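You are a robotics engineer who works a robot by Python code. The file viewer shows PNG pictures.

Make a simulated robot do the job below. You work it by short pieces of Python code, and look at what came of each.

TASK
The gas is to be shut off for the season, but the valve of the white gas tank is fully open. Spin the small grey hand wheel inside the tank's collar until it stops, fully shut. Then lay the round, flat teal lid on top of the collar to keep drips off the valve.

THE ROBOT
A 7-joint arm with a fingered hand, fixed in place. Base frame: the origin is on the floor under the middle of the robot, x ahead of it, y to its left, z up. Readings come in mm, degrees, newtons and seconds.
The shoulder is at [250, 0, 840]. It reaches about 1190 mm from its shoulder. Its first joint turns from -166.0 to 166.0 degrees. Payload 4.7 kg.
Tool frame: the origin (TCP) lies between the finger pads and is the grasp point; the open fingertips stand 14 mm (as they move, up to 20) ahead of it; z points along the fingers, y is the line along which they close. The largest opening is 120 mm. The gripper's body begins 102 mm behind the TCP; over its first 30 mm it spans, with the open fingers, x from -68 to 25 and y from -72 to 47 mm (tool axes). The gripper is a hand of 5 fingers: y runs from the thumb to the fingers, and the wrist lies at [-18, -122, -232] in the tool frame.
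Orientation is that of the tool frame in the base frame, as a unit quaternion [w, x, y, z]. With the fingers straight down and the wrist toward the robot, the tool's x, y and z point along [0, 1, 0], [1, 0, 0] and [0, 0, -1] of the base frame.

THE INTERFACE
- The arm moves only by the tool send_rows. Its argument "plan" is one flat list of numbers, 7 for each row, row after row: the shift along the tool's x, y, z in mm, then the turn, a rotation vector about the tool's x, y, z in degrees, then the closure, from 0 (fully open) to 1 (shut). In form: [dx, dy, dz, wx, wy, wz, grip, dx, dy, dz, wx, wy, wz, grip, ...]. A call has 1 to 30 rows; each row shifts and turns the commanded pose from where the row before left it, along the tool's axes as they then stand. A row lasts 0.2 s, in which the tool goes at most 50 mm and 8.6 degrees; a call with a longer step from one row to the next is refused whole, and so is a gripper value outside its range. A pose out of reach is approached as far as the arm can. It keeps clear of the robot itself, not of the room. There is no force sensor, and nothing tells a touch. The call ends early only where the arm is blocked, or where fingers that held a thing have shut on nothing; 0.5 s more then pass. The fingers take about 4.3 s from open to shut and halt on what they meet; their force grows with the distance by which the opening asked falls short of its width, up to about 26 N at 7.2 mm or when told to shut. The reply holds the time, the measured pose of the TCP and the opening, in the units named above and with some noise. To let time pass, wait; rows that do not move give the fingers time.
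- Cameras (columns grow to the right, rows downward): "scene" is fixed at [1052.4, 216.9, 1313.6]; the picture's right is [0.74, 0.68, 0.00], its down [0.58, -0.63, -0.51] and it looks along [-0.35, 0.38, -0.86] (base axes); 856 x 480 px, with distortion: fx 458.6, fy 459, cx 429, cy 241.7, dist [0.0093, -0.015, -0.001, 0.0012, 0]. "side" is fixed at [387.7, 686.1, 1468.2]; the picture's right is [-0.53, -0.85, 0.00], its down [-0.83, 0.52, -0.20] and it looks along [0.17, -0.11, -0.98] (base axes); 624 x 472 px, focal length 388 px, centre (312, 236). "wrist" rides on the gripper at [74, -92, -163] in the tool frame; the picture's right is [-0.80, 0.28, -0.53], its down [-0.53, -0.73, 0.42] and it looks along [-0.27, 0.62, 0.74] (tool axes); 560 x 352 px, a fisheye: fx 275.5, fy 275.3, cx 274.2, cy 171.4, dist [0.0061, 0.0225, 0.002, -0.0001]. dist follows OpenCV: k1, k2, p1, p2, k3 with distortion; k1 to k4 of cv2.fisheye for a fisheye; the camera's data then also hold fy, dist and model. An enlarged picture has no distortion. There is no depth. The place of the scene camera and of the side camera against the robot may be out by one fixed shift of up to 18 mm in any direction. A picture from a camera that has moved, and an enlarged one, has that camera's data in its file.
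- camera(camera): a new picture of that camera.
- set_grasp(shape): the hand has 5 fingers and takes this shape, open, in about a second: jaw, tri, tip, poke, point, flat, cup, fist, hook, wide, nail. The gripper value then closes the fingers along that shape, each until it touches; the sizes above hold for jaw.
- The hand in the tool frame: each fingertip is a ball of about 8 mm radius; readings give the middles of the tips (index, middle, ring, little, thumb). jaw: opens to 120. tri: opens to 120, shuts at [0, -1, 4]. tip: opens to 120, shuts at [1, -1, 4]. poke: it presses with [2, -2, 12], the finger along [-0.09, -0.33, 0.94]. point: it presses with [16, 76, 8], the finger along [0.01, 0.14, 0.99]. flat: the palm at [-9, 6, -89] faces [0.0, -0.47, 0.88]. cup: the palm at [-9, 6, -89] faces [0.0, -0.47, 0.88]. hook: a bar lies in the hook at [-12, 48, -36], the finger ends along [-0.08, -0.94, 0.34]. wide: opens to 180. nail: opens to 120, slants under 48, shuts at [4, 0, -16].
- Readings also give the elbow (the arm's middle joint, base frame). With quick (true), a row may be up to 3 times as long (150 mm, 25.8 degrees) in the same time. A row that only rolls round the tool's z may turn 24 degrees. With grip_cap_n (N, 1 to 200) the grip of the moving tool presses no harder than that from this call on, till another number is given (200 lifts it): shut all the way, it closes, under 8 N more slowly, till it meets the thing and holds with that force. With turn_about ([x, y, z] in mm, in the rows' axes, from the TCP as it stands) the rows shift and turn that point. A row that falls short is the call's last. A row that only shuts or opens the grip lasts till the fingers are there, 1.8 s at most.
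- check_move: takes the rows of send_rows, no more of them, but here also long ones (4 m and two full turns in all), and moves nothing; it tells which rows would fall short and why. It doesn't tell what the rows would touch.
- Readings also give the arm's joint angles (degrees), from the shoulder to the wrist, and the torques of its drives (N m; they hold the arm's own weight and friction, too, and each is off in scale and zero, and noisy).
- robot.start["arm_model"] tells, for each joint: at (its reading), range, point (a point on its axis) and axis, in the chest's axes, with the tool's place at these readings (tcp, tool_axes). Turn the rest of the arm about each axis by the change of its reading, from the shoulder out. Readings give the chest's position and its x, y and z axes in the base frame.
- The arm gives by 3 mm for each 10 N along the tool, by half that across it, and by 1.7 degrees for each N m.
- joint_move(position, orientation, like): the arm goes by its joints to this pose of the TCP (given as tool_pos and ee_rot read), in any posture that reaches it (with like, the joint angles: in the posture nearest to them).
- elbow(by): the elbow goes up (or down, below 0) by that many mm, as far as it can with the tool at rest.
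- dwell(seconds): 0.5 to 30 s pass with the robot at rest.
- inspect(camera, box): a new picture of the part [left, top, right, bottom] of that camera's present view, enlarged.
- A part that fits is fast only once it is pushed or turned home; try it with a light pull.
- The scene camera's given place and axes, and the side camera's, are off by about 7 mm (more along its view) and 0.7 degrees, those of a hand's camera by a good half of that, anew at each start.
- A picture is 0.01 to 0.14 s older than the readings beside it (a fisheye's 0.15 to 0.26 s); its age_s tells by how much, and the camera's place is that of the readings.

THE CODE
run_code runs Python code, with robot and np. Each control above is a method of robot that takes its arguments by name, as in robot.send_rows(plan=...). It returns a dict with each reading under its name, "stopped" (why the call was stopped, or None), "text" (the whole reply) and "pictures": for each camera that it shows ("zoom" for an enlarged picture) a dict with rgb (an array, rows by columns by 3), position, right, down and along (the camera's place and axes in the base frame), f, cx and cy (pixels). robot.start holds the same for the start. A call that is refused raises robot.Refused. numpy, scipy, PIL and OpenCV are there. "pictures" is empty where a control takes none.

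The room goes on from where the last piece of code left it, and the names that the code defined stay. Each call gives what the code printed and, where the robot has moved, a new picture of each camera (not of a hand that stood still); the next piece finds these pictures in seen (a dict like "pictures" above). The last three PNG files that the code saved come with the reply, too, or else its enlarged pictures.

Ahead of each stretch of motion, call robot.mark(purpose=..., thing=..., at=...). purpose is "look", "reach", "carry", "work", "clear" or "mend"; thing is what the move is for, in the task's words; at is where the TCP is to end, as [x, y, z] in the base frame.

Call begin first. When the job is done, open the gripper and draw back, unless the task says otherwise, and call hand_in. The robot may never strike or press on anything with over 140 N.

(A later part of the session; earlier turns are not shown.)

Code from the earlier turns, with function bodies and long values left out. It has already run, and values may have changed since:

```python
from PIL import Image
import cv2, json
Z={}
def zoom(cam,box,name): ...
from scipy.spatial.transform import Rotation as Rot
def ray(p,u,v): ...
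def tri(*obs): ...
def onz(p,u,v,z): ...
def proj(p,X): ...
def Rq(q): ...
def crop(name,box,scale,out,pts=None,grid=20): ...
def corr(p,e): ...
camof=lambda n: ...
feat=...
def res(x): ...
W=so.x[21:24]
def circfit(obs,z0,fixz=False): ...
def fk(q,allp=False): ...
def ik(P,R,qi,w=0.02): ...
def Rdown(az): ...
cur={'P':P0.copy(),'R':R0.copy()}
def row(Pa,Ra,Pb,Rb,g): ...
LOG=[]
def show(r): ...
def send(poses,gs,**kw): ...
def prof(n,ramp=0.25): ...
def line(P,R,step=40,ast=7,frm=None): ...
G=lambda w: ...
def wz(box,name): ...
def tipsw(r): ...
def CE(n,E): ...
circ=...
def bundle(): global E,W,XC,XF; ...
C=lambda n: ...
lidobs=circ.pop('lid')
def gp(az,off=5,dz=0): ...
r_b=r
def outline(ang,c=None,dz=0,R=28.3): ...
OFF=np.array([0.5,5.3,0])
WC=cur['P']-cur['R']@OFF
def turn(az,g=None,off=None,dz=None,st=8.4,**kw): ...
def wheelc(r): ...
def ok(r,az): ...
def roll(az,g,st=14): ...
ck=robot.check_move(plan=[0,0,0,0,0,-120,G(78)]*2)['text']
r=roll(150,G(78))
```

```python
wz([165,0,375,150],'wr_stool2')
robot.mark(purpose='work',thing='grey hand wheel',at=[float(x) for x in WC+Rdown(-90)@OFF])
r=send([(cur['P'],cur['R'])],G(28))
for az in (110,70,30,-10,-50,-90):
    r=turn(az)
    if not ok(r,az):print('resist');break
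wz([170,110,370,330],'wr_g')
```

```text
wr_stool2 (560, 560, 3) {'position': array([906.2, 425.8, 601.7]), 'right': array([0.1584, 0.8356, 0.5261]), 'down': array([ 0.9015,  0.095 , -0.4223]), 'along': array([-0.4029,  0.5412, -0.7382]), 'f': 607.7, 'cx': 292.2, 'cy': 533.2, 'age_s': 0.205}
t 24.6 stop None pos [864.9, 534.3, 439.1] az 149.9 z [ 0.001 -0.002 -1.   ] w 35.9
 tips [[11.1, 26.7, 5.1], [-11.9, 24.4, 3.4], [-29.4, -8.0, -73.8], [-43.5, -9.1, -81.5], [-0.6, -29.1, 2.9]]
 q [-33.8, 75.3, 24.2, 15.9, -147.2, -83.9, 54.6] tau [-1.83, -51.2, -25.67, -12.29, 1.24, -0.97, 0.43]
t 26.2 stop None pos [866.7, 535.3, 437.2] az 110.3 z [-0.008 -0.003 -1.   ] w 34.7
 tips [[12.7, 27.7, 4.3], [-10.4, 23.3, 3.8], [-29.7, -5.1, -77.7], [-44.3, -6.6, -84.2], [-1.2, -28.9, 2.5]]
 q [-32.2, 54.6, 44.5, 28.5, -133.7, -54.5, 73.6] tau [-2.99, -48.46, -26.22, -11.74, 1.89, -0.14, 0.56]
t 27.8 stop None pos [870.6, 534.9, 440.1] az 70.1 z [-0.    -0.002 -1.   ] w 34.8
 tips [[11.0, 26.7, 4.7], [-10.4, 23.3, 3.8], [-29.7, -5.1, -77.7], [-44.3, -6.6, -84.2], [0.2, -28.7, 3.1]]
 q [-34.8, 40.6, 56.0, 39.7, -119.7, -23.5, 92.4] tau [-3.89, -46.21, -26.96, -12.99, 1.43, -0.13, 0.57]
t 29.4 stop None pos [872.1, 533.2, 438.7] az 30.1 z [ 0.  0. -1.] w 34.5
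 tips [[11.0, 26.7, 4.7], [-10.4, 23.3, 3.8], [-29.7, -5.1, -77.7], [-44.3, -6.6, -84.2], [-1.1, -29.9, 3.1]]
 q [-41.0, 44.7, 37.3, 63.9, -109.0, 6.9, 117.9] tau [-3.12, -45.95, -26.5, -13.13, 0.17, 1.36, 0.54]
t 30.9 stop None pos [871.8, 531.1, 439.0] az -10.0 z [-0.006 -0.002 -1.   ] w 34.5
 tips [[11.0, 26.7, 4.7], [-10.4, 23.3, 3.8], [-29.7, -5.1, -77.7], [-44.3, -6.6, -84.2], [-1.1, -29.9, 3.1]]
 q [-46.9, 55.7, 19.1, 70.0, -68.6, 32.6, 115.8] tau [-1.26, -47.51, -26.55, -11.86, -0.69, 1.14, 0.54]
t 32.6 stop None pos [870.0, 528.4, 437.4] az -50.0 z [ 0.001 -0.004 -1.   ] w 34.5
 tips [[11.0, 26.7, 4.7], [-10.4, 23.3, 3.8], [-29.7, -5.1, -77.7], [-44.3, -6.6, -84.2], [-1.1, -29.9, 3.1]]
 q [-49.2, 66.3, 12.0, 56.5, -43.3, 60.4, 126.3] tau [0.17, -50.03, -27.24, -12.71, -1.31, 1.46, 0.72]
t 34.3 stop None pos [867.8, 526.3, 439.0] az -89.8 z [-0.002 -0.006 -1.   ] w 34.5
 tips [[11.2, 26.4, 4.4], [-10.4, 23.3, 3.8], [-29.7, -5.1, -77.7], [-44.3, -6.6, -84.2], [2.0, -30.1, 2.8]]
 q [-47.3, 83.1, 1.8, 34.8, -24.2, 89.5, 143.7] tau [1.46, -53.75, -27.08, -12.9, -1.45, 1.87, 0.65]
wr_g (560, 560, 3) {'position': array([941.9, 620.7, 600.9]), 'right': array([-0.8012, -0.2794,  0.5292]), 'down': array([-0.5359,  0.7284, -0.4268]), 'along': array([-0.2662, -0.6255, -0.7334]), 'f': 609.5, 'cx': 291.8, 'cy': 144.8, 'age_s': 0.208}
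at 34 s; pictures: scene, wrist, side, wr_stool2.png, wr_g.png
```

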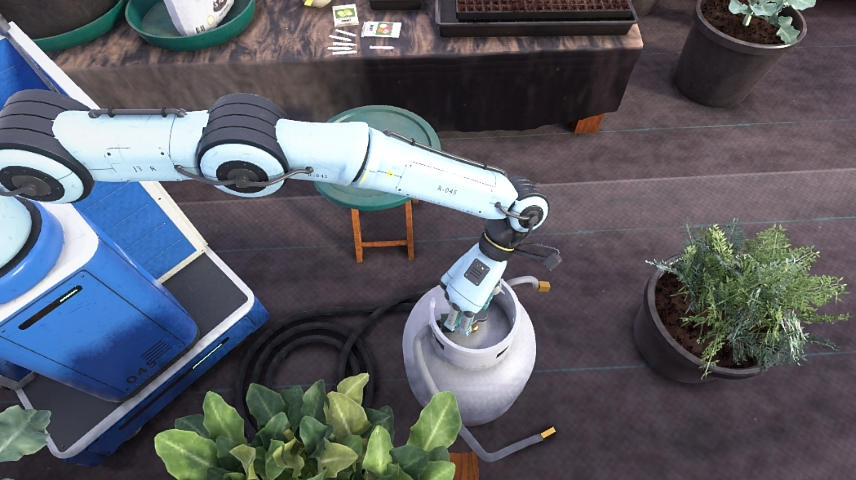

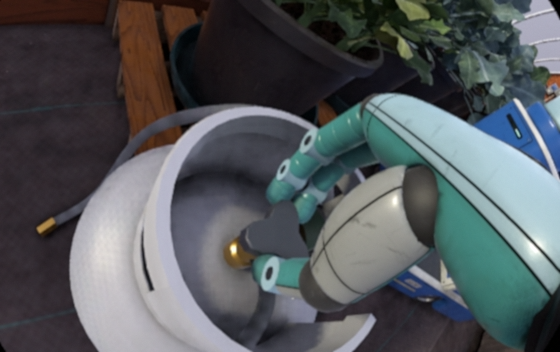

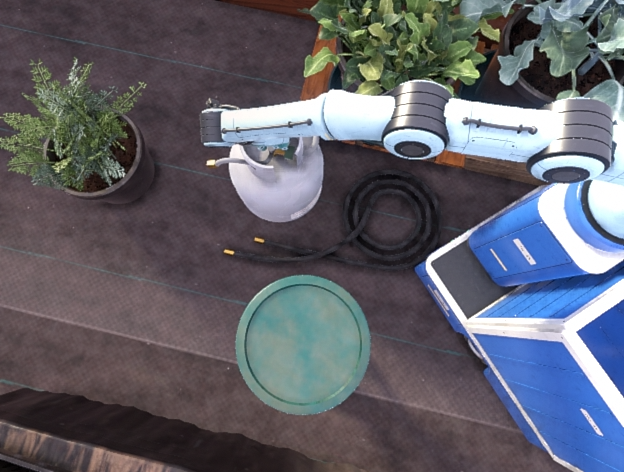

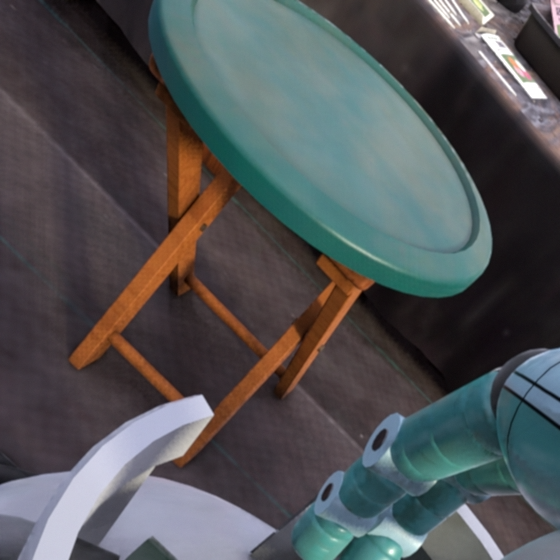

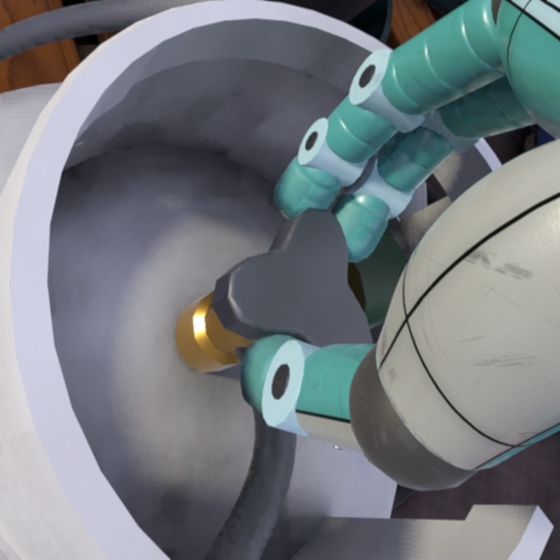

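```python
def wheelang(name,a0):
    p=C(name);g=cv2.GaussianBlur(p['rgb'].astype(np.float32),(0,0),1.5)
    gx=cv2.Sobel(g,cv2.CV_32F,1,0);gy=cv2.Sobel(g,cv2.CV_32F,0,1);best=[]
    for a in np.arange(a0-58,a0+60,2):
        b=0
        for dx in (-3,-1.5,0,1.5,3):
            for dy in (-3,-1.5,0,1.5,3):
                o=proj(p,outline(a,W+[dx,dy,0]));o2=np.roll(o,-1,0);t=o2-o;nn=np.stack([t[:,1],-t[:,0]],1)/np.linalg.norm(t,axis=1)[:,None];s=0
                for f in (.25,.75):
                    m=np.round(o+t*f).astype(int);v=gx[m[:,1],m[:,0]]*nn[:,:1]+gy[m[:,1],m[:,0]]*nn[:,1:];s+=np.minimum(np.linalg.norm(v,axis=1),40).sum()
                b=max(b,s)
        best.append((b,a))
    return max(best)[1]
print([wheelang(n,a) for n,a in [('wr_c',105),('wr_d',30),('wr_e-30',-30),('wr_e-90',-90),('wr_f',150),('wr_g',-90)]])
def stroke(azs=(110,70,30,-10,-50,-90)):
    robot.mark(purpose='reach',thing='grey hand wheel',at=[float(x) for x in WC+Rdown(150)@OFF])
    r=send([(cur['P'],cur['R'])],G(78));assert r['gripper_width']>74
    r=roll(150,G(78));assert r['stopped'] is None
    wz([170,110,370,330],'wr_h0');a=wheelang('wr_h0',150);print('wheel',a);assert abs(a-150)<9
    robot.mark(purpose='work',thing='grey hand wheel',at=[float(x) for x in WC+Rdown(-90)@OFF])
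    r=send([(cur['P'],cur['R'])],G(28))
    for az in azs:
        r=turn(az)
        Z['wr_h']=robot.inspect(camera='wrist',box=[170,110,370,330])['pictures']['zoom'];a=wheelang('wr_h',az);print('wheel',a)
        if not ok(r,az) or abs(a-az)>8:print('resist');break
    Image.fromarray(Z['wr_h']['rgb']).save('wr_h.png');return r
r=stroke()
```

```text
[np.int64(105), np.int64(34), np.int64(-26), np.int64(-86), np.int64(152), np.int64(-86)]
t 36.1 stop None pos [870.0, 525.9, 440.9] az -90.0 z [-0.002 -0.004 -1.   ] w 77.6
 tips [[10.9, 46.7, 5.0], [-10.2, 47.1, 4.5], [-30.6, -8.1, -65.8], [-43.0, -9.5, -74.4], [0.1, -49.4, 2.9]]
 q [-47.2, 83.3, 1.7, 34.6, -24.2, 89.7, 143.7] tau [-0.96, -51.14, -25.92, -12.41, -0.7, 1.64, 0.27]
t 40.8 stop None pos [864.7, 533.2, 440.5] az 149.9 z [ 0.    -0.004 -1.   ] w 77.5
 tips [[9.8, 47.0, 5.5], [-10.2, 47.1, 4.5], [-28.9, -8.1, -66.0], [-43.0, -9.5, -74.4], [0.1, -49.4, 2.9]]
 q [-33.8, 75.6, 22.8, 17.6, -147.3, -83.8, 54.5] tau [-2.24, -50.21, -26.24, -12.83, 1.24, -0.45, 0.42]
wr_h0 (560, 560, 3) {'position': array([907.2, 425.8, 603.9]), 'right': array([0.1617, 0.8383, 0.5207]), 'down': array([ 0.8994,  0.0919, -0.4273]), 'along': array([-0.4062,  0.5374, -0.7391]), 'f': 609.5, 'cx': 291.8, 'cy': 144.8, 'age_s': 0.208}
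wheel 152
t 42.7 stop None pos [864.8, 534.4, 440.1] az 149.7 z [-0.001 -0.005 -1.   ] w 34.4
 tips [[10.9, 25.6, 5.2], [-11.0, 22.1, 3.5], [-29.3, -7.8, -73.5], [-43.7, -8.5, -80.9], [0.2, -29.7, 2.7]]
 q [-33.8, 75.7, 22.7, 17.5, -147.2, -83.8, 54.7] tau [-1.63, -50.52, -25.18, -11.6, 1.02, -1.11, 0.46]
t 44.4 stop None pos [864.6, 532.8, 438.1] az 111.1 z [-0.009 -0.006 -1.   ] w 33.0
 tips [[13.0, 26.4, 5.3], [-10.7, 20.9, 3.8], [-30.6, -4.6, -78.0], [-43.6, -8.1, -84.7], [-7.4, -28.5, 2.3]]
 q [-32.3, 54.8, 42.8, 30.6, -133.5, -54.5, 72.4] tau [-2.21, -50.15, -28.06, -15.67, 2.72, 1.95, 0.64]
wheel 136
resist
at 44 s; pictures: scene, wrist, side, wr_h0.png, wr_h.png
```

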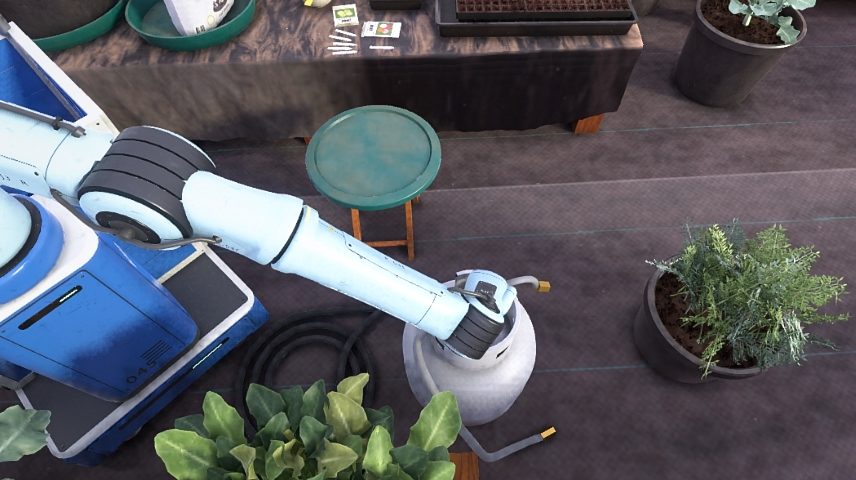

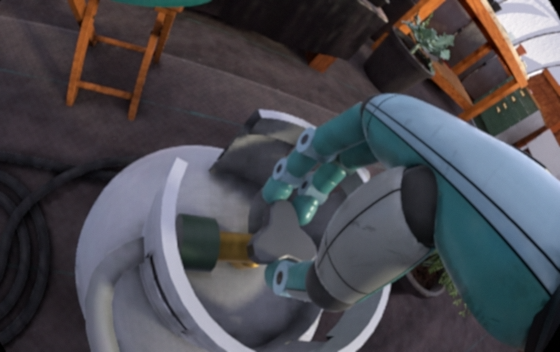

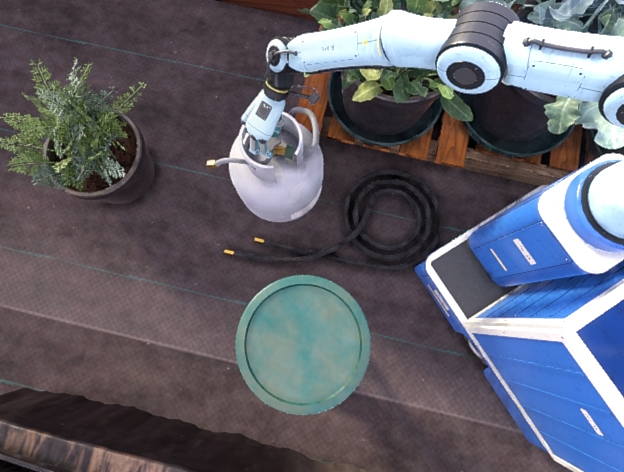

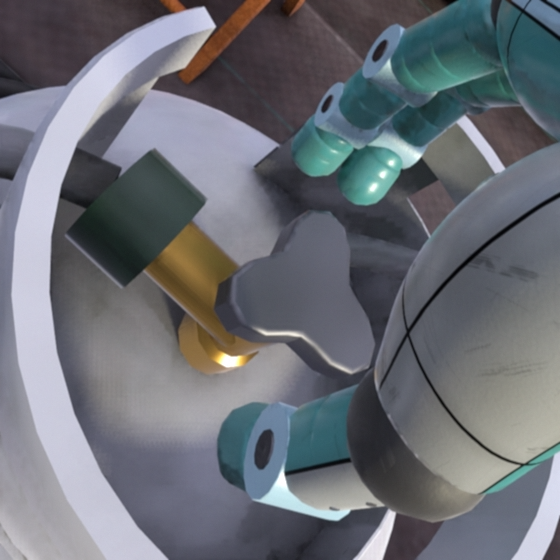

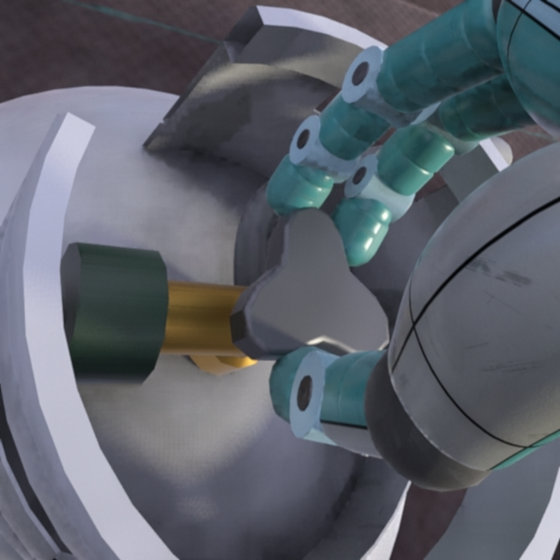

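```python
# torque about the vertical against the same pose in the free stroke
qq=np.array(r['joint angles']);P_,R_,ps_,ax_=fk(qq,True)
J=np.array([np.r_[np.cross(ax_[i],(P_-ps_[i])/1000),ax_[i]] for i in range(7)])
dt=np.array(r['joint torques'])-[-2.99,-48.46,-26.22,-11.74,1.89,-0.14,0.56]
wgt=1/np.array([.6,1,.8,.6,.2,.2,.06])
print('wrench',np.linalg.lstsq(J*wgt[:,None],dt*wgt,rcond=None)[0].round(2))
robot.mark(purpose='clear',thing='grey hand wheel',at=[float(x) for x in cur['P']])
r=send([(cur['P'],cur['R'])],G(78))
wz([170,110,370,330],'wr_i');print(wheelang('wr_i',135),wheelang('wr_i',134),wheelang('wr_b',105),wheelang('wr_b',104))
zoom('side',[235,100,305,175],'si_i')
crop('wr_i',(160,110,460,500),2,'wr_i.png',list(proj(C('wr_i'),outline(135))))
crop('si_i',(180,150,480,420),2.5,'si_i.png',list(proj(C('si_i'),outline(135))))
wz([30,0,230,130],'wr_stool3')
```

```text
wrench [ 7.74  5.89 -2.76 -0.15  0.39 -0.26]
t 46.3 stop None pos [866.6, 536.0, 439.3] az 110.3 z [-0.004 -0.001 -1.   ] w 76.2
 tips [[9.9, 47.4, 4.3], [-10.2, 47.4, 5.2], [-29.0, -7.3, -65.6], [-43.2, -10.1, -74.3], [-0.2, -47.6, 3.4]]
 q [-32.3, 54.6, 43.0, 30.7, -133.0, -53.7, 72.7] tau [-1.23, -47.34, -25.96, -12.99, 1.42, 0.13, 0.31]
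wr_i (560, 560, 3) {'position': array([829.3, 425.4, 602.6]), 'right': array([0.6595, 0.5405, 0.5224]), 'down': array([ 0.751 , -0.5036, -0.427 ]), 'along': array([ 0.0322,  0.6739, -0.7381]), 'f': 609.5, 'cx': 291.8, 'cy': 144.8, 'age_s': 0.189}
137 136 103 102
si_i (472, 624, 3) {'position': array([ 387.7,  686.1, 1468.2]), 'right': array([-0.5261, -0.8504,  0.    ]), 'down': array([-0.8324,  0.515 , -0.2049]), 'along': array([ 0.1743, -0.1078, -0.9788]), 'f': 2439.5, 'cx': 576.3, 'cy': 855.9, 'age_s': 0.072}
wr_stool3 (560, 560, 3) {'position': array([829.3, 425.4, 602.6]), 'right': array([0.6595, 0.5405, 0.5224]), 'down': array([ 0.751 , -0.5036, -0.427 ]), 'along': array([ 0.0322,  0.6739, -0.7381]), 'f': 448.5, 'cx': 633.0, 'cy': 536.3, 'age_s': 0.189}
at 46 s; pictures: scene, wrist, side, wr_i.png, si_i.png, wr_stool3.png
```

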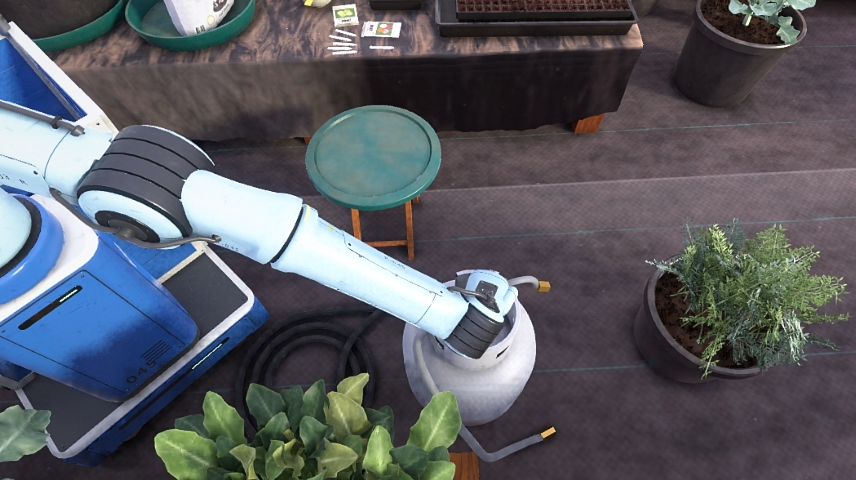

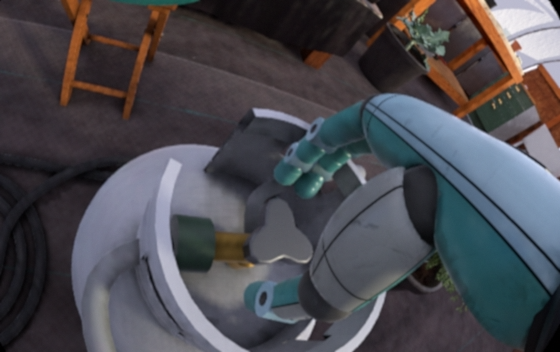

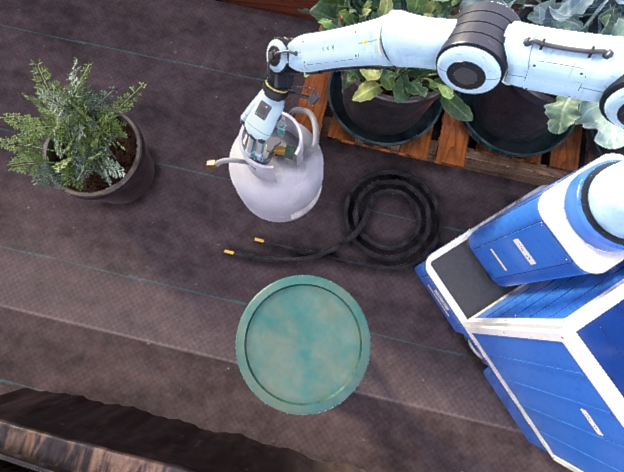

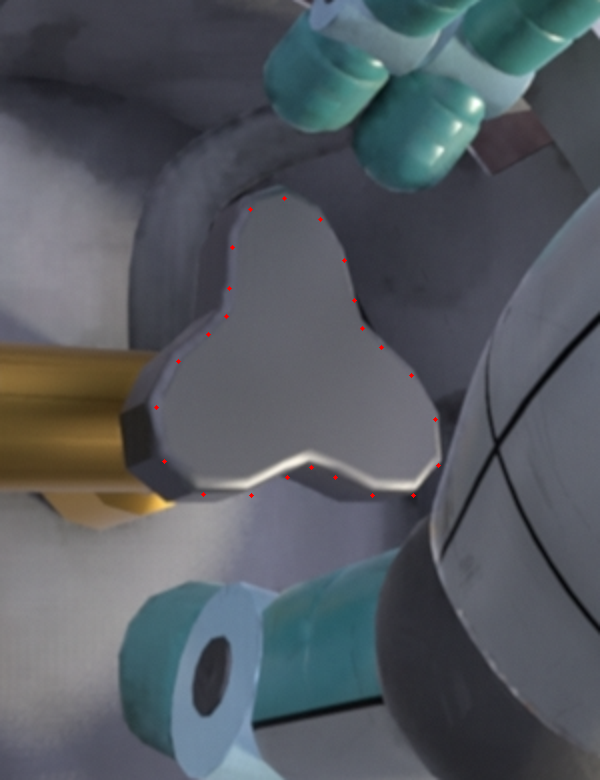

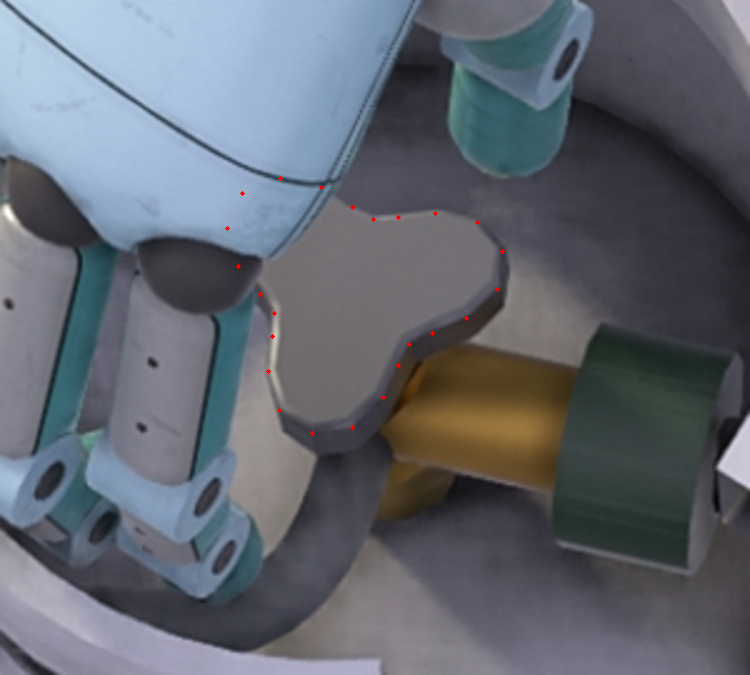

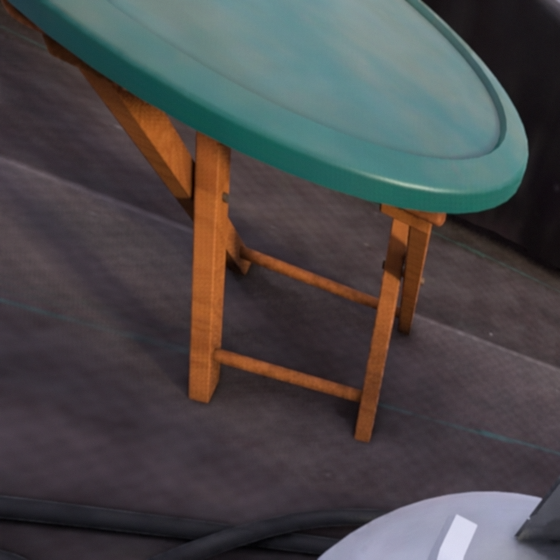

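```python
feat['foot1']=[('sc_stool',293,436),('wr_stool3',209,403),('wr_stool2',78,370)]
feat['foot2']=[('sc_stool',568,424),('wr_stool3',370,442),('wr_stool2',182,467)]
feat['foot3']=[('sc_stool',590,122),('wr_stool3',409,334),('wr_stool2',284,398)]
feat['seatA']=[('sc_stool',600,87),('wr_stool3',444,225),('wr_stool2',364,291)]
feat['wheel']+=[('wr_f',310,289),('wr_f0',313,293)]
feat['e2i']+=[('wr_f',214,25)];feat['e2o']+=[('wr_f',201,5)];feat['e1b']+=[('wr_f',251,163)]
circ['lid']=lidobs[:3]
bundle()
LC=XC['lid']
def ring(c,rad,z,n=72):
    a=np.linspace(0,2*np.pi,n,endpoint=False);return np.stack([c[0]+rad*np.cos(a),c[1]+rad*np.sin(a),0*a+z],1)
def overlay(name,sets,out,scale=2,box=None):
    p=C(name);im=Image.fromarray(p['rgb']);box=box or (0,0,im.width,im.height);im=im.crop(box)
    im=np.array(im.resize((int(im.width*scale),int(im.height*scale)),Image.BICUBIC))
    cols=[(255,0,0),(255,255,0),(255,0,255),(0,255,0),(255,255,255),(0,128,255)]
    for X,c in zip(sets,cols):
        X=np.atleast_2d(X);X=X[(X-p['position'])@p['along']>10]
        for u,v in proj(p,X): cv2.circle(im,(int(round((u+.5-box[0])*scale)),int(round((v+.5-box[1])*scale))),2,c,-1)
    Image.fromarray(im).save(out)
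S=[ring(LC,LC[3],LC[2]),ring(LC,185,LC[2]-4),ring(LC,185,LC[2]-22)]
for n in ('wr_stool2','wr_stool3','sc_stool'):overlay(n,S,'o_'+n+'.png',1.8)
```

```text
cost 38.30989229273342
[[-3.5  -7.3  -6.84  0.1   0.74 -0.24]
 [-3.83  2.12 -2.85 -0.06 -0.42  0.32]
 [-7.82 -1.68  3.55 -0.12  0.31 -0.14]]
wheel [868.2 531.7 441.7] [0.4 0.5 1.6]
e1i [793.8 565.7 465.6] [0.6 0.7 1.6]
e1o [787.5 568.9 465.1] [0.6 0.7 1.6]
e2i [794.1 496.6 465.6] [0.6 0.6 1.6]
e2o [787.7 493.5 465.4] [0.6 0.5 1.6]
e1b [787.5 569.  359.1] [0.6 0.7 1.9]
foot1 [393.9 590.    6.6] [5.4 2.6 8.2]
foot2 [520.9 700.4  26.8] [ 5.8  4.8 10.8]
foot3 [376.6 872.7  26.1] [5.9 5.4 8.5]
seatA [532.4 727.3 343.5] [2.2 1.9 2.9]
{'lid': array([346.7, 742.6, 374.8, 159.8])}
at 46 s; pictures: o_wr_stool2.png, o_wr_stool3.png, o_sc_stool.png
```

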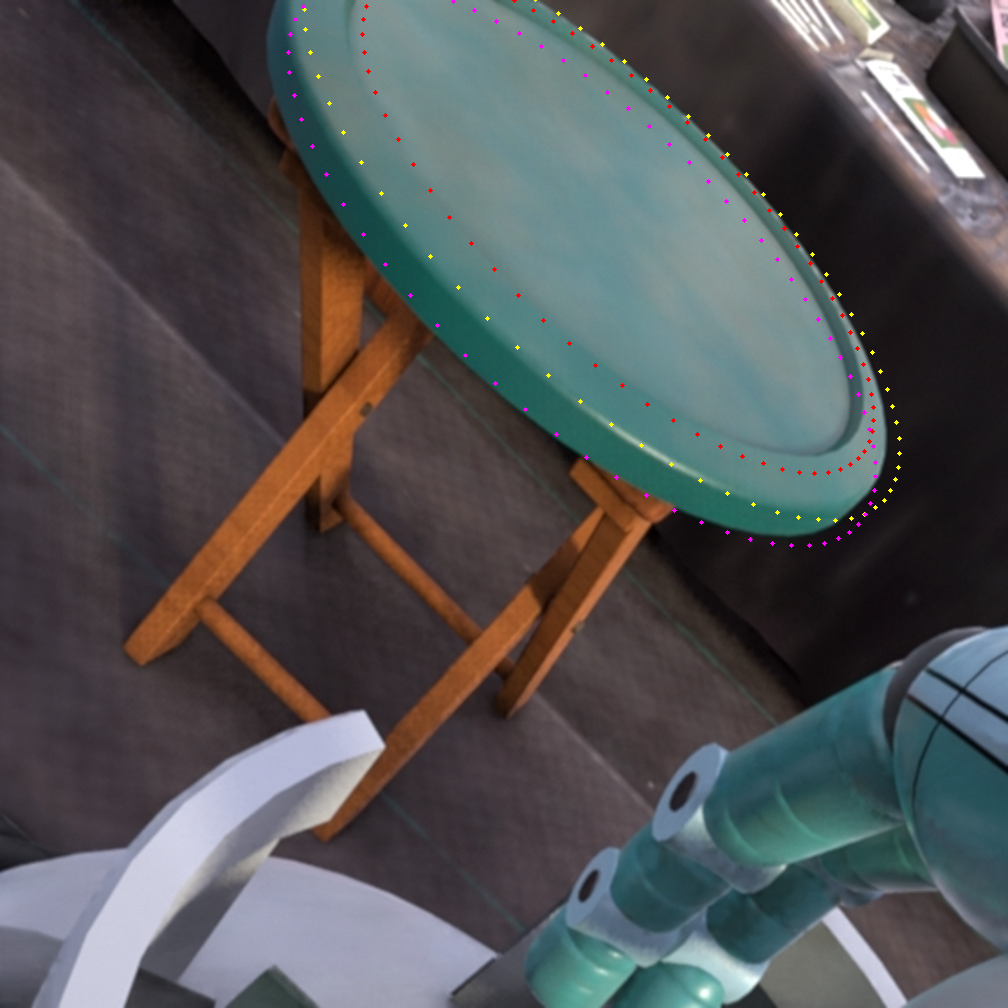

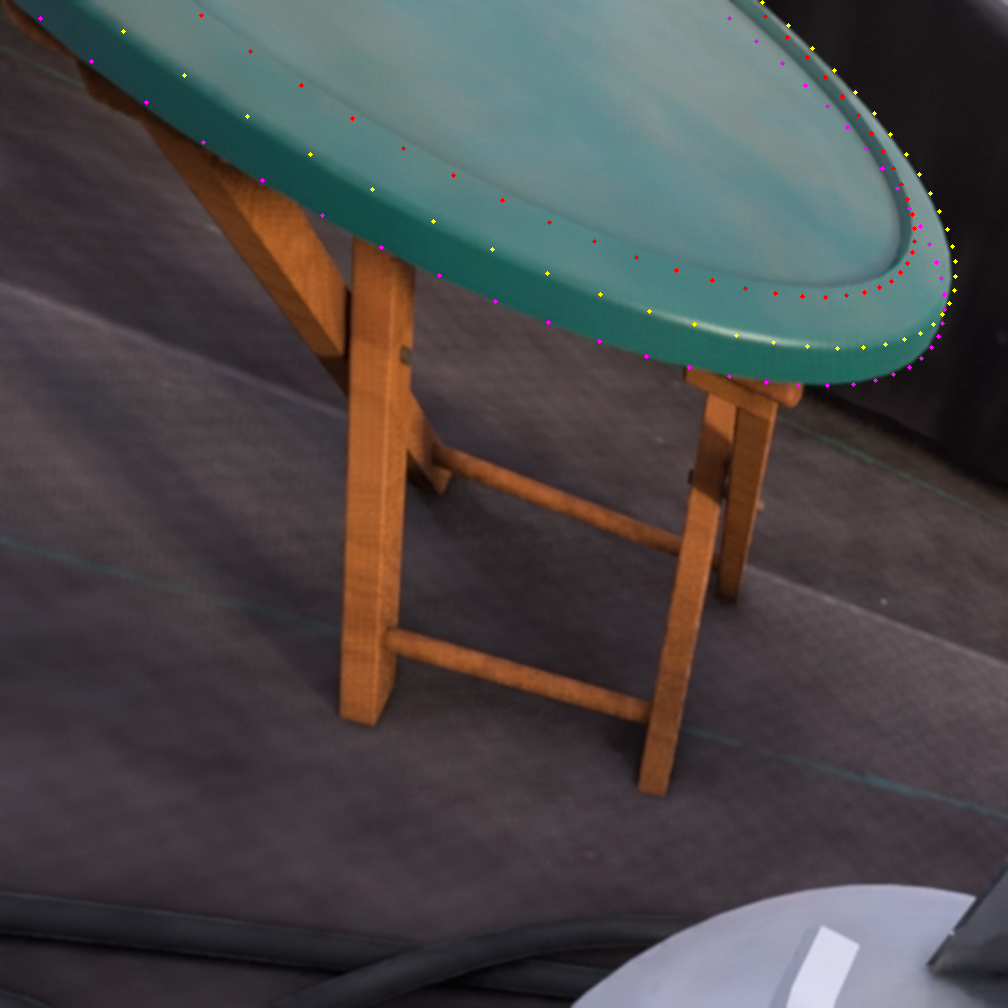

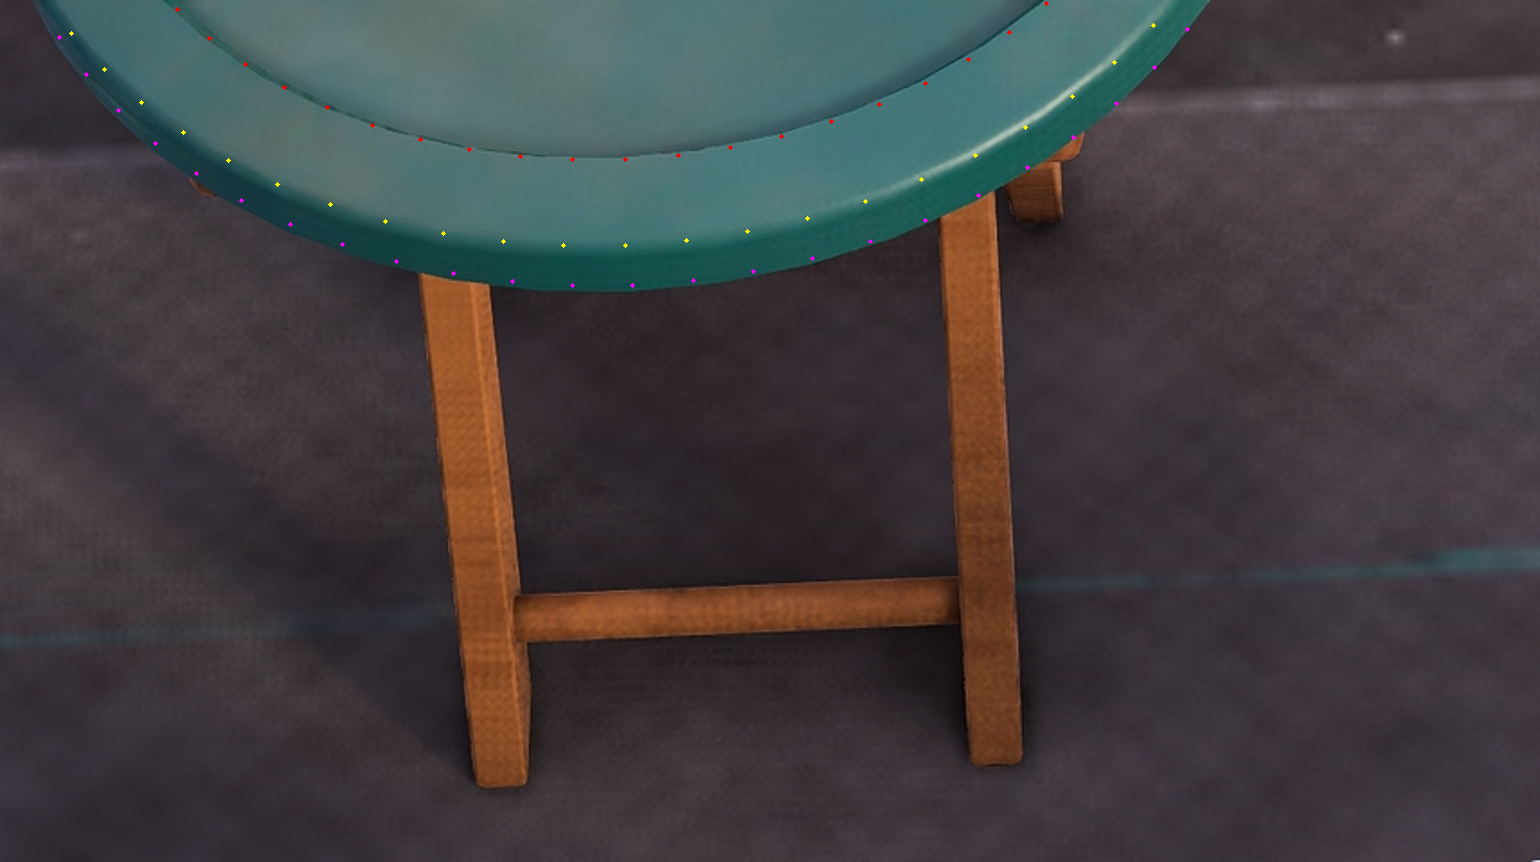

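```python
for nm,o in dict(A=[('sc_stool',602,80),('wr_stool3',445,219),('wr_stool2',370,286)],B=[('sc_stool',107,103),('wr_stool3',3,5),('wr_stool2',149,62)]).items():
    print(nm,[onz(C(n),u,v,345).round() for n,u,v in o],tri(*[(C(n),u,v) for n,u,v in o]))
print('feet',[onz(C('sc_stool'),u,v,0).round() for u,v in [(264,437),(293,436),(540,425),(568,424),(590,122)]],onz(C('wr_lid'),236,459,0).round(),onz(C('wr_stool3'),245,274,0).round())
# cart and bench
print('cart corner',tri((C('sc_0'),254,297),(C('si_0'),424,263)),tri((C('sc_0'),100,117),(C('si_0'),563,329)),tri((C('sc_0'),207,248),(C('si_0'),462,320)))
Z['sc_0']=robot.start['pictures']['scene']
Image.fromarray(Z['sc_0']['rgb']).crop((0,0,480,330)).resize((1440,990),Image.LANCZOS).save('c.png')
Image.fromarray(Z['si_0']['rgb']).resize((1248,944),Image.LANCZOS).save('d.png')
zoom('side',[380,250,624,472],'si_cart')
```

```text
A [array([531., 731., 345.]), array([528., 733., 345.]), array([526., 730., 345.])] (array([532.9, 726.9, 349.4]), [1.4, 0.8, 2.2])
B [array([360., 558., 345.]), array([364., 558., 345.]), array([370., 550., 345.])] (array([357.1, 557.3, 340.2]), [2.0, 2.6, 4.6])
feet [array([378., 579.,   0.]), array([391., 592.,   0.]), array([497., 698.,   0.]), array([510., 710.,   0.]), array([363., 887.,  -0.])] [174. 758.   0.] [209. 743.   0.]
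cart corner (array([347.2, 272.2, 181.5]), [4.0, 4.0]) (array([109.5, 273.1, 672. ]), [0.7, 0.7]) (array([131.2, 275.3, 191.7]), [6.2, 6.2])
si_cart (472, 624, 3) {'position': array([ 387.7,  686.1, 1468.2]), 'right': array([-0.5261, -0.8504,  0.    ]), 'down': array([-0.8324,  0.515 , -0.2049]), 'along': array([ 0.1743, -0.1078, -0.9788]), 'f': 824.1, 'cx': -39.4, 'cy': -29.8, 'age_s': 0.072}
at 46 s; pictures: c.png, d.png, si_cart.png
```

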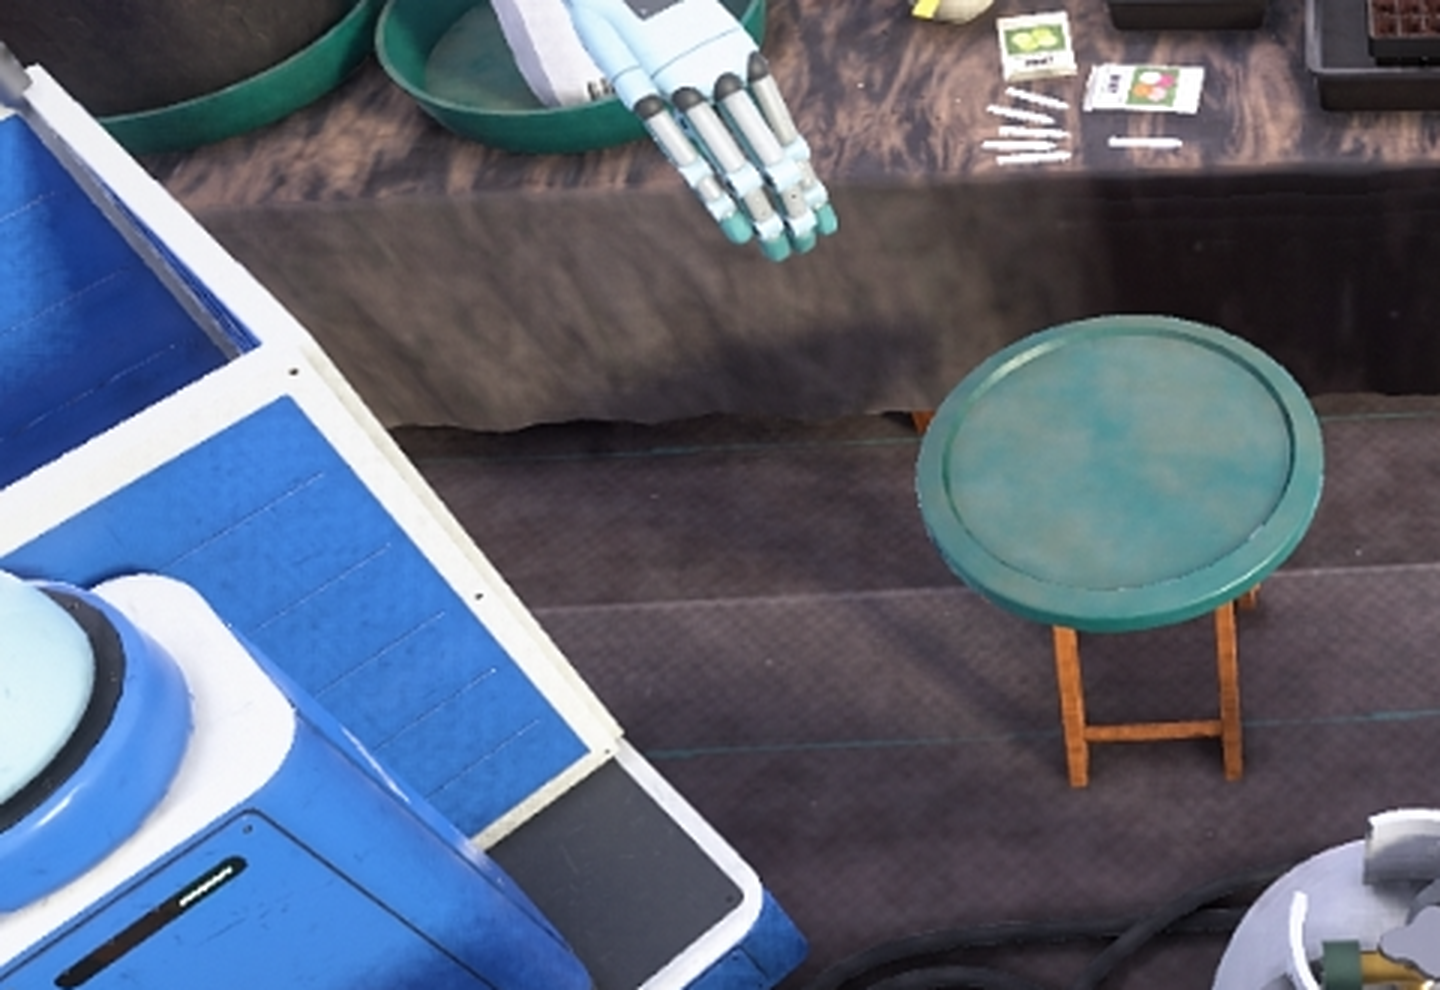

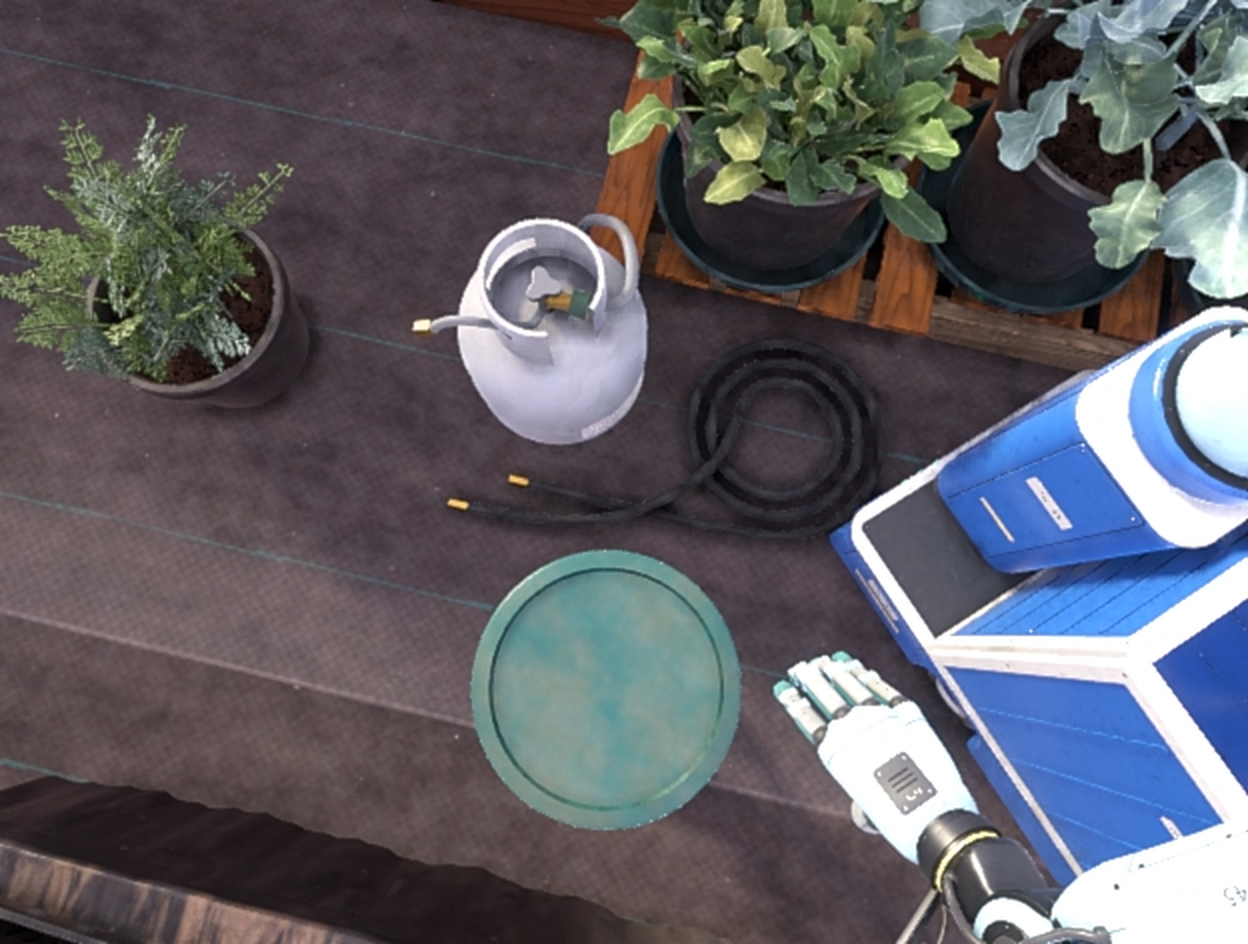

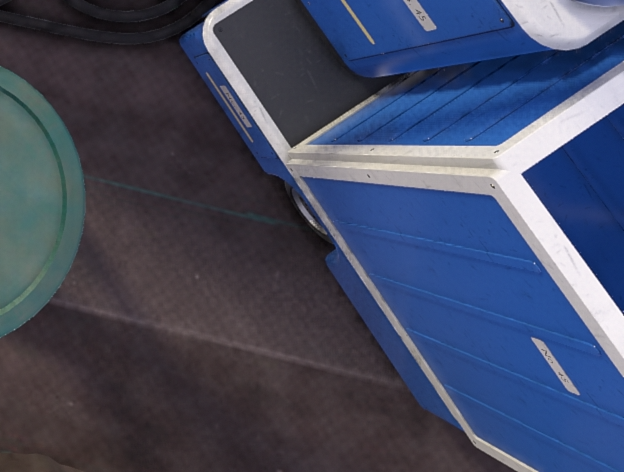

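```python
rc=LOG[2];print(rc['t']);Rc=Rq(rc['ee_rot']);Pc=np.array(rc['tool_pos'])
tl=lambda X:(Rc.T@(X-Pc)).round(1)
for nm,o in dict(thIP=[('wr_c',281,379),('si_c',387,205)],inDIP=[('wr_c',310,142),('si_c',287,343)],inPIP=[('wr_c',368,77),('si_c',271,328)]).items():
    X,e=tri(*[(C(n),u,v) for n,u,v in o]);print(nm,tl(X),e)
def onx(n,u,v,x,R,P):
    o,d=ray(C(n),u,v);o=R.T@(o-P);d=R.T@d;return (o+d*(x-o[0])/d[0]).round(1)
print('thumb mid',onx('wr_c',350,392,0,Rc,Pc),'ball',onx('wr_c',422,412,0,Rc,Pc))
Rb=Rq(r_b['ee_rot']);Pb=np.array(r_b['tool_pos'])
for nm,o in dict(thIP=[('wr_b',267,434),('si_b',408,186)],inDIP=[('wr_b',324,108),('si_b',260,364)],inPIP=[('wr_b',379,53),('si_b',252,340)]).items():
    X,e=tri(*[(C(n),u,v) for n,u,v in o]);print('open72',nm,(Rb.T@(X-Pb)).round(1),e)
def Rside(az,al):
    a=np.radians(az);b=np.radians(al);h=np.array([np.cos(a),np.sin(a),0]);u=np.array([0,0,1.])
    z=h*np.cos(b)+u*np.sin(b);y=h*np.sin(b)-u*np.cos(b);return np.stack([np.cross(y,z),y,z],1)
hd=lambda az:np.array([np.cos(np.radians(az)),np.sin(np.radians(az)),0])
LC3=np.array([LC[0],LC[1],362.])
for al in (10,20):
  for qi in ([-110,40,50,80,110,70,0],[-110,40,50,80,-110,70,0]):
    for back in (142,240):
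        q,e=ik(LC3-hd(45)*back,Rside(45,al),np.array(qi,float));p=fk(q,True)[2];print(al,back,q.round(),round(e,1),p[3].round(),p[5].round())
  q,e=ik(np.array([868,532,476.])-hd(0)*142,Rside(0,al),np.array([-70,40,50,80,-110,70,0.]));p=fk(q,True)[2];print('place',q.round(),round(e,1),p[3].round(),p[5].round())
zoom('scene',[300,100,380,165],'sc_rim')
```

```text
9.2
thIP [  9.8 -41.  -23.6] [0.2, 0.2]
inDIP [ 21.   34.7 -16.1] [0.3, 0.3]
inPIP [ 23.3  41.7 -46.6] [0.5, 0.5]
thumb mid [  0.  -41.8 -39. ] ball [  0.  -48.9 -64.5]
open72 thIP [ 10.1 -53.3 -24.1] [0.4, 0.4]
open72 inDIP [ 20.3  50.8 -16.7] [0.0, 0.0]
open72 inPIP [ 22.5  52.3 -47.9] [0.1, 0.1]
10 142 [-84.  19.  95.  48. 164.  28.  37.] 227.8 [278. 283. 933.] [296. 454. 534.]
10 240 [-90.  11.  95.  60. 164.  27.  42.] 254.5 [250. 270. 969.] [250. 409. 558.]
10 142 [-112.   57.   47.   70. -110.   61.   -6.] 0.0 [ 89. 399. 868.] [ 57. 478. 442.]
10 240 [-123.   56.   49.   73. -101.   63.   -3.] 0.0 [ 20. 358. 873.] [-12. 409. 442.]
place [ -68.   49.   41.   73. -103.   58.  -19.] 0.0 [412. 395. 957.] [476. 550. 556.]
20 142 [-78.  33.  95.  45. 164.  59.  17.] 248.1 [310. 293. 861.] [329. 384. 436.]
20 240 [-81.  33.  95.  56. 164.  71.  14.] 274.1 [297. 295. 863.] [299. 308. 429.]
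20 142 [-113.   64.   47.   65. -110.   71.   -5.] 0.0 [ 81. 398. 825.] [ 50. 471. 398.]
20 240 [-124.   62.   49.   68. -101.   73.   -2.] 0.0 [ 11. 355. 829.] [-20. 402. 398.]
place [ -69.   54.   42.   68. -106.   68.  -16.] 0.0 [409. 404. 917.] [466. 550. 512.]
sc_rim (479, 856, 3) {'position': array([1052.4,  216.9, 1313.6]), 'right': array([0.7358, 0.6772, 0.    ]), 'down': array([ 0.5806, -0.6309, -0.5146]), 'along': array([-0.3485,  0.3786, -0.8574]), 'f': 3388.1, 'cx': 1085.4, 'cy': 1044.3, 'age_s': 0.091}
at 46 s; pictures: sc_rim.png
```

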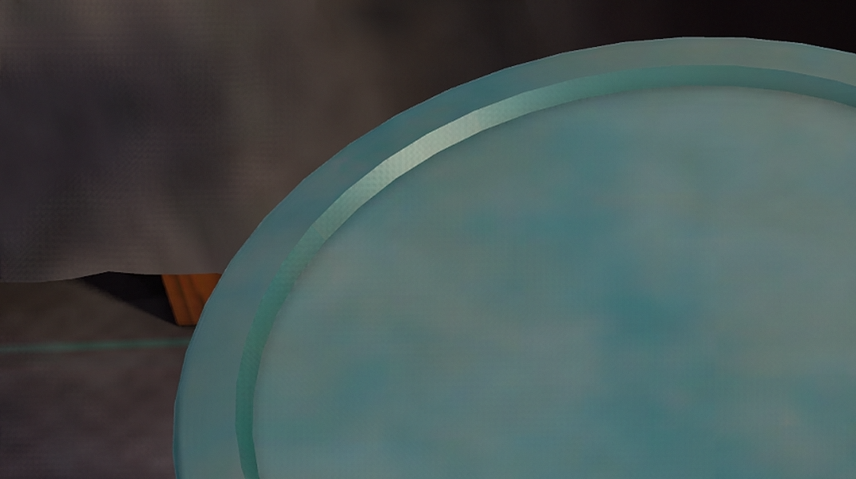

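```python
from scipy.interpolate import PchipInterpolator
AL=15
Rg=Rside(45,AL);Ppre=LC3-hd(45)*232;Ppre[2]=362
qn=np.array(LOG[-1]['joint angles'])
qA,_=ik(cur['P']+[0,0,75],cur['R'],qn)
qB,e=ik(Ppre,Rg,np.array([-120,58,49,71,-101,67,-3.]));print(qA.round(),qB.round(),e)
HP=np.array([[10,47,13],[-10,55,5],[0,-49,12],[0,-65,-25],[0,65,-48],[-65,20,-90],[74,-92,-163],[-18,-122,-232],[-40,10,-36]],float)
HR=np.array([0,0,0,0,0,0,35,55,0.])
def cyl(X,c,rad,top):
    a=np.hypot(X[:,0]-c[0],X[:,1]-c[1])-rad;b=X[:,2]-top
    return np.where((a>0)|(b>0),np.hypot(np.maximum(a,0),np.maximum(b,0)),np.maximum(a,b))
def boxd(X): return np.linalg.norm(np.maximum(X-[135,290,685],0),axis=1)
def clr(P,R):
    X=HP@R.T+P;return [round(float((d-HR).min())) for d in (cyl(X,W,90,466),cyl(X,LC,186,376),boxd(X))]
dense=[]
for s in np.linspace(0,1,12,endpoint=False):dense.append((cur['P']+[0,0,45*s],cur['R']))
PA,RA=fk(qA);PB,RB=fk(qB)
for s in np.linspace(0,1,300):
    P,R=fk(qA+(qB-qA)*s)
    P=P+[0,0,-30*np.exp(-s/0.02)+150*np.sin(np.pi*s**1.7)]
    U,_,Vt=np.linalg.svd(R);dense.append((P,U@Vt))
dense[-1]=(Ppre,Rg)
def resample(dense,step=47,ast=8,ramp=.15):
    c=[0]
    for (Pa,Ra),(Pb,Rb) in zip(dense[:-1],dense[1:]):
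        c.append(c[-1]+max(np.linalg.norm(Pb-Pa)/step,np.degrees(Rot.from_matrix(Ra.T@Rb).magnitude())/ast,1e-6))
    c=np.array(c);n=1
    while np.diff(np.r_[0,prof(n,ramp)]).max()*c[-1]>1:n+=1
    out=[]
    for s in prof(n,ramp)*c[-1]:
        i=min(np.searchsorted(c,s)-1,len(c)-2);f=(s-c[i])/(c[i+1]-c[i]);(Pa,Ra),(Pb,Rb)=dense[i],dense[i+1]
        out.append((Pa+(Pb-Pa)*f,Ra@Rot.from_rotvec(Rot.from_matrix(Ra.T@Rb).as_rotvec()*f).as_matrix()))
    return out
ps=resample(dense);print(len(ps))
for P,R in ps:print(P.round(),R[:,2].round(2),clr(P,R))
def chk(ps,g):
    pl=[];Pa,Ra=cur['P'],cur['R']
    for P,R in ps:pl+=row(Pa,Ra,P,R,g);Pa,Ra=P,R
    t=robot.check_move(plan=[float(x) for x in pl])['text'];print(t);return t
chk(ps if len(ps)<=30 else ps[len(ps)-30:],G(78))
```

```text
[ -32.   47.   43.   34. -135.  -56.   76.] [-122.   59.   49.   70. -102.   68.   -2.] 0.00022233157163861945
25
[869. 537. 453.] [ 0.  0. -1.] [-26, 343, 674]
[869. 537. 478.] [ 0.  0. -1.] [-1, 348, 674]
[854. 561. 494.] [ 0.04  0.01 -1.  ] [15, 332, 660]
[827. 596. 485.] [ 0.1   0.02 -1.  ] [8, 295, 638]
[798. 628. 472.] [ 0.16  0.03 -0.99] [-3, 257, 616]
[766. 658. 460.] [ 0.22  0.04 -0.97] [23, 218, 592]
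[731. 686. 450.] [ 0.29  0.05 -0.96] [59, 179, 567]
[693. 709. 442.] [ 0.36  0.06 -0.93] [103, 139, 540]
[653. 729. 437.] [ 0.43  0.07 -0.9 ] [148, 98, 511]
[610. 743. 434.] [ 0.51  0.09 -0.86] [192, 59, 480]
[565. 752. 434.] [ 0.58  0.11 -0.81] [235, 28, 447]
[520. 755. 436.] [ 0.66  0.13 -0.74] [275, 25, 413]
[477. 752. 440.] [ 0.72  0.16 -0.67] [312, 26, 378]
[438. 745. 444.] [ 0.78  0.2  -0.59] [345, 26, 344]
[402. 734. 447.] [ 0.83  0.24 -0.51] [376, 27, 312]
[369. 720. 448.] [ 0.86  0.29 -0.42] [405, 26, 280]
[339. 704. 446.] [ 0.88  0.34 -0.33] [432, 22, 250]
[311. 687. 441.] [ 0.89  0.39 -0.24] [458, 17, 220]
[286. 669. 433.] [ 0.88  0.44 -0.14] [483, 4, 192]
[262. 650. 422.] [ 0.86  0.5  -0.05] [507, -14, 164]
[239. 631. 408.] [0.83 0.55 0.04] [532, -19, 138]
[217. 612. 391.] [0.79 0.61 0.12] [550, -20, 113]
[200. 595. 377.] [0.74 0.65 0.19] [562, 1, 91]
[189. 584. 367.] [0.7  0.67 0.24] [569, 14, 74]
[183. 579. 362.] [0.68 0.68 0.26] [573, 22, 66]
every row is in reach
fingertips at the last pose, as now bent (base frame): [[200.0, 582.0, 319.0], [185.0, 596.0, 319.0], [113.0, 551.0, 354.0], [98.0, 555.0, 354.0], [174.0, 570.0, 410.0]]
at 46 s; pictures: scene, wrist, side
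```

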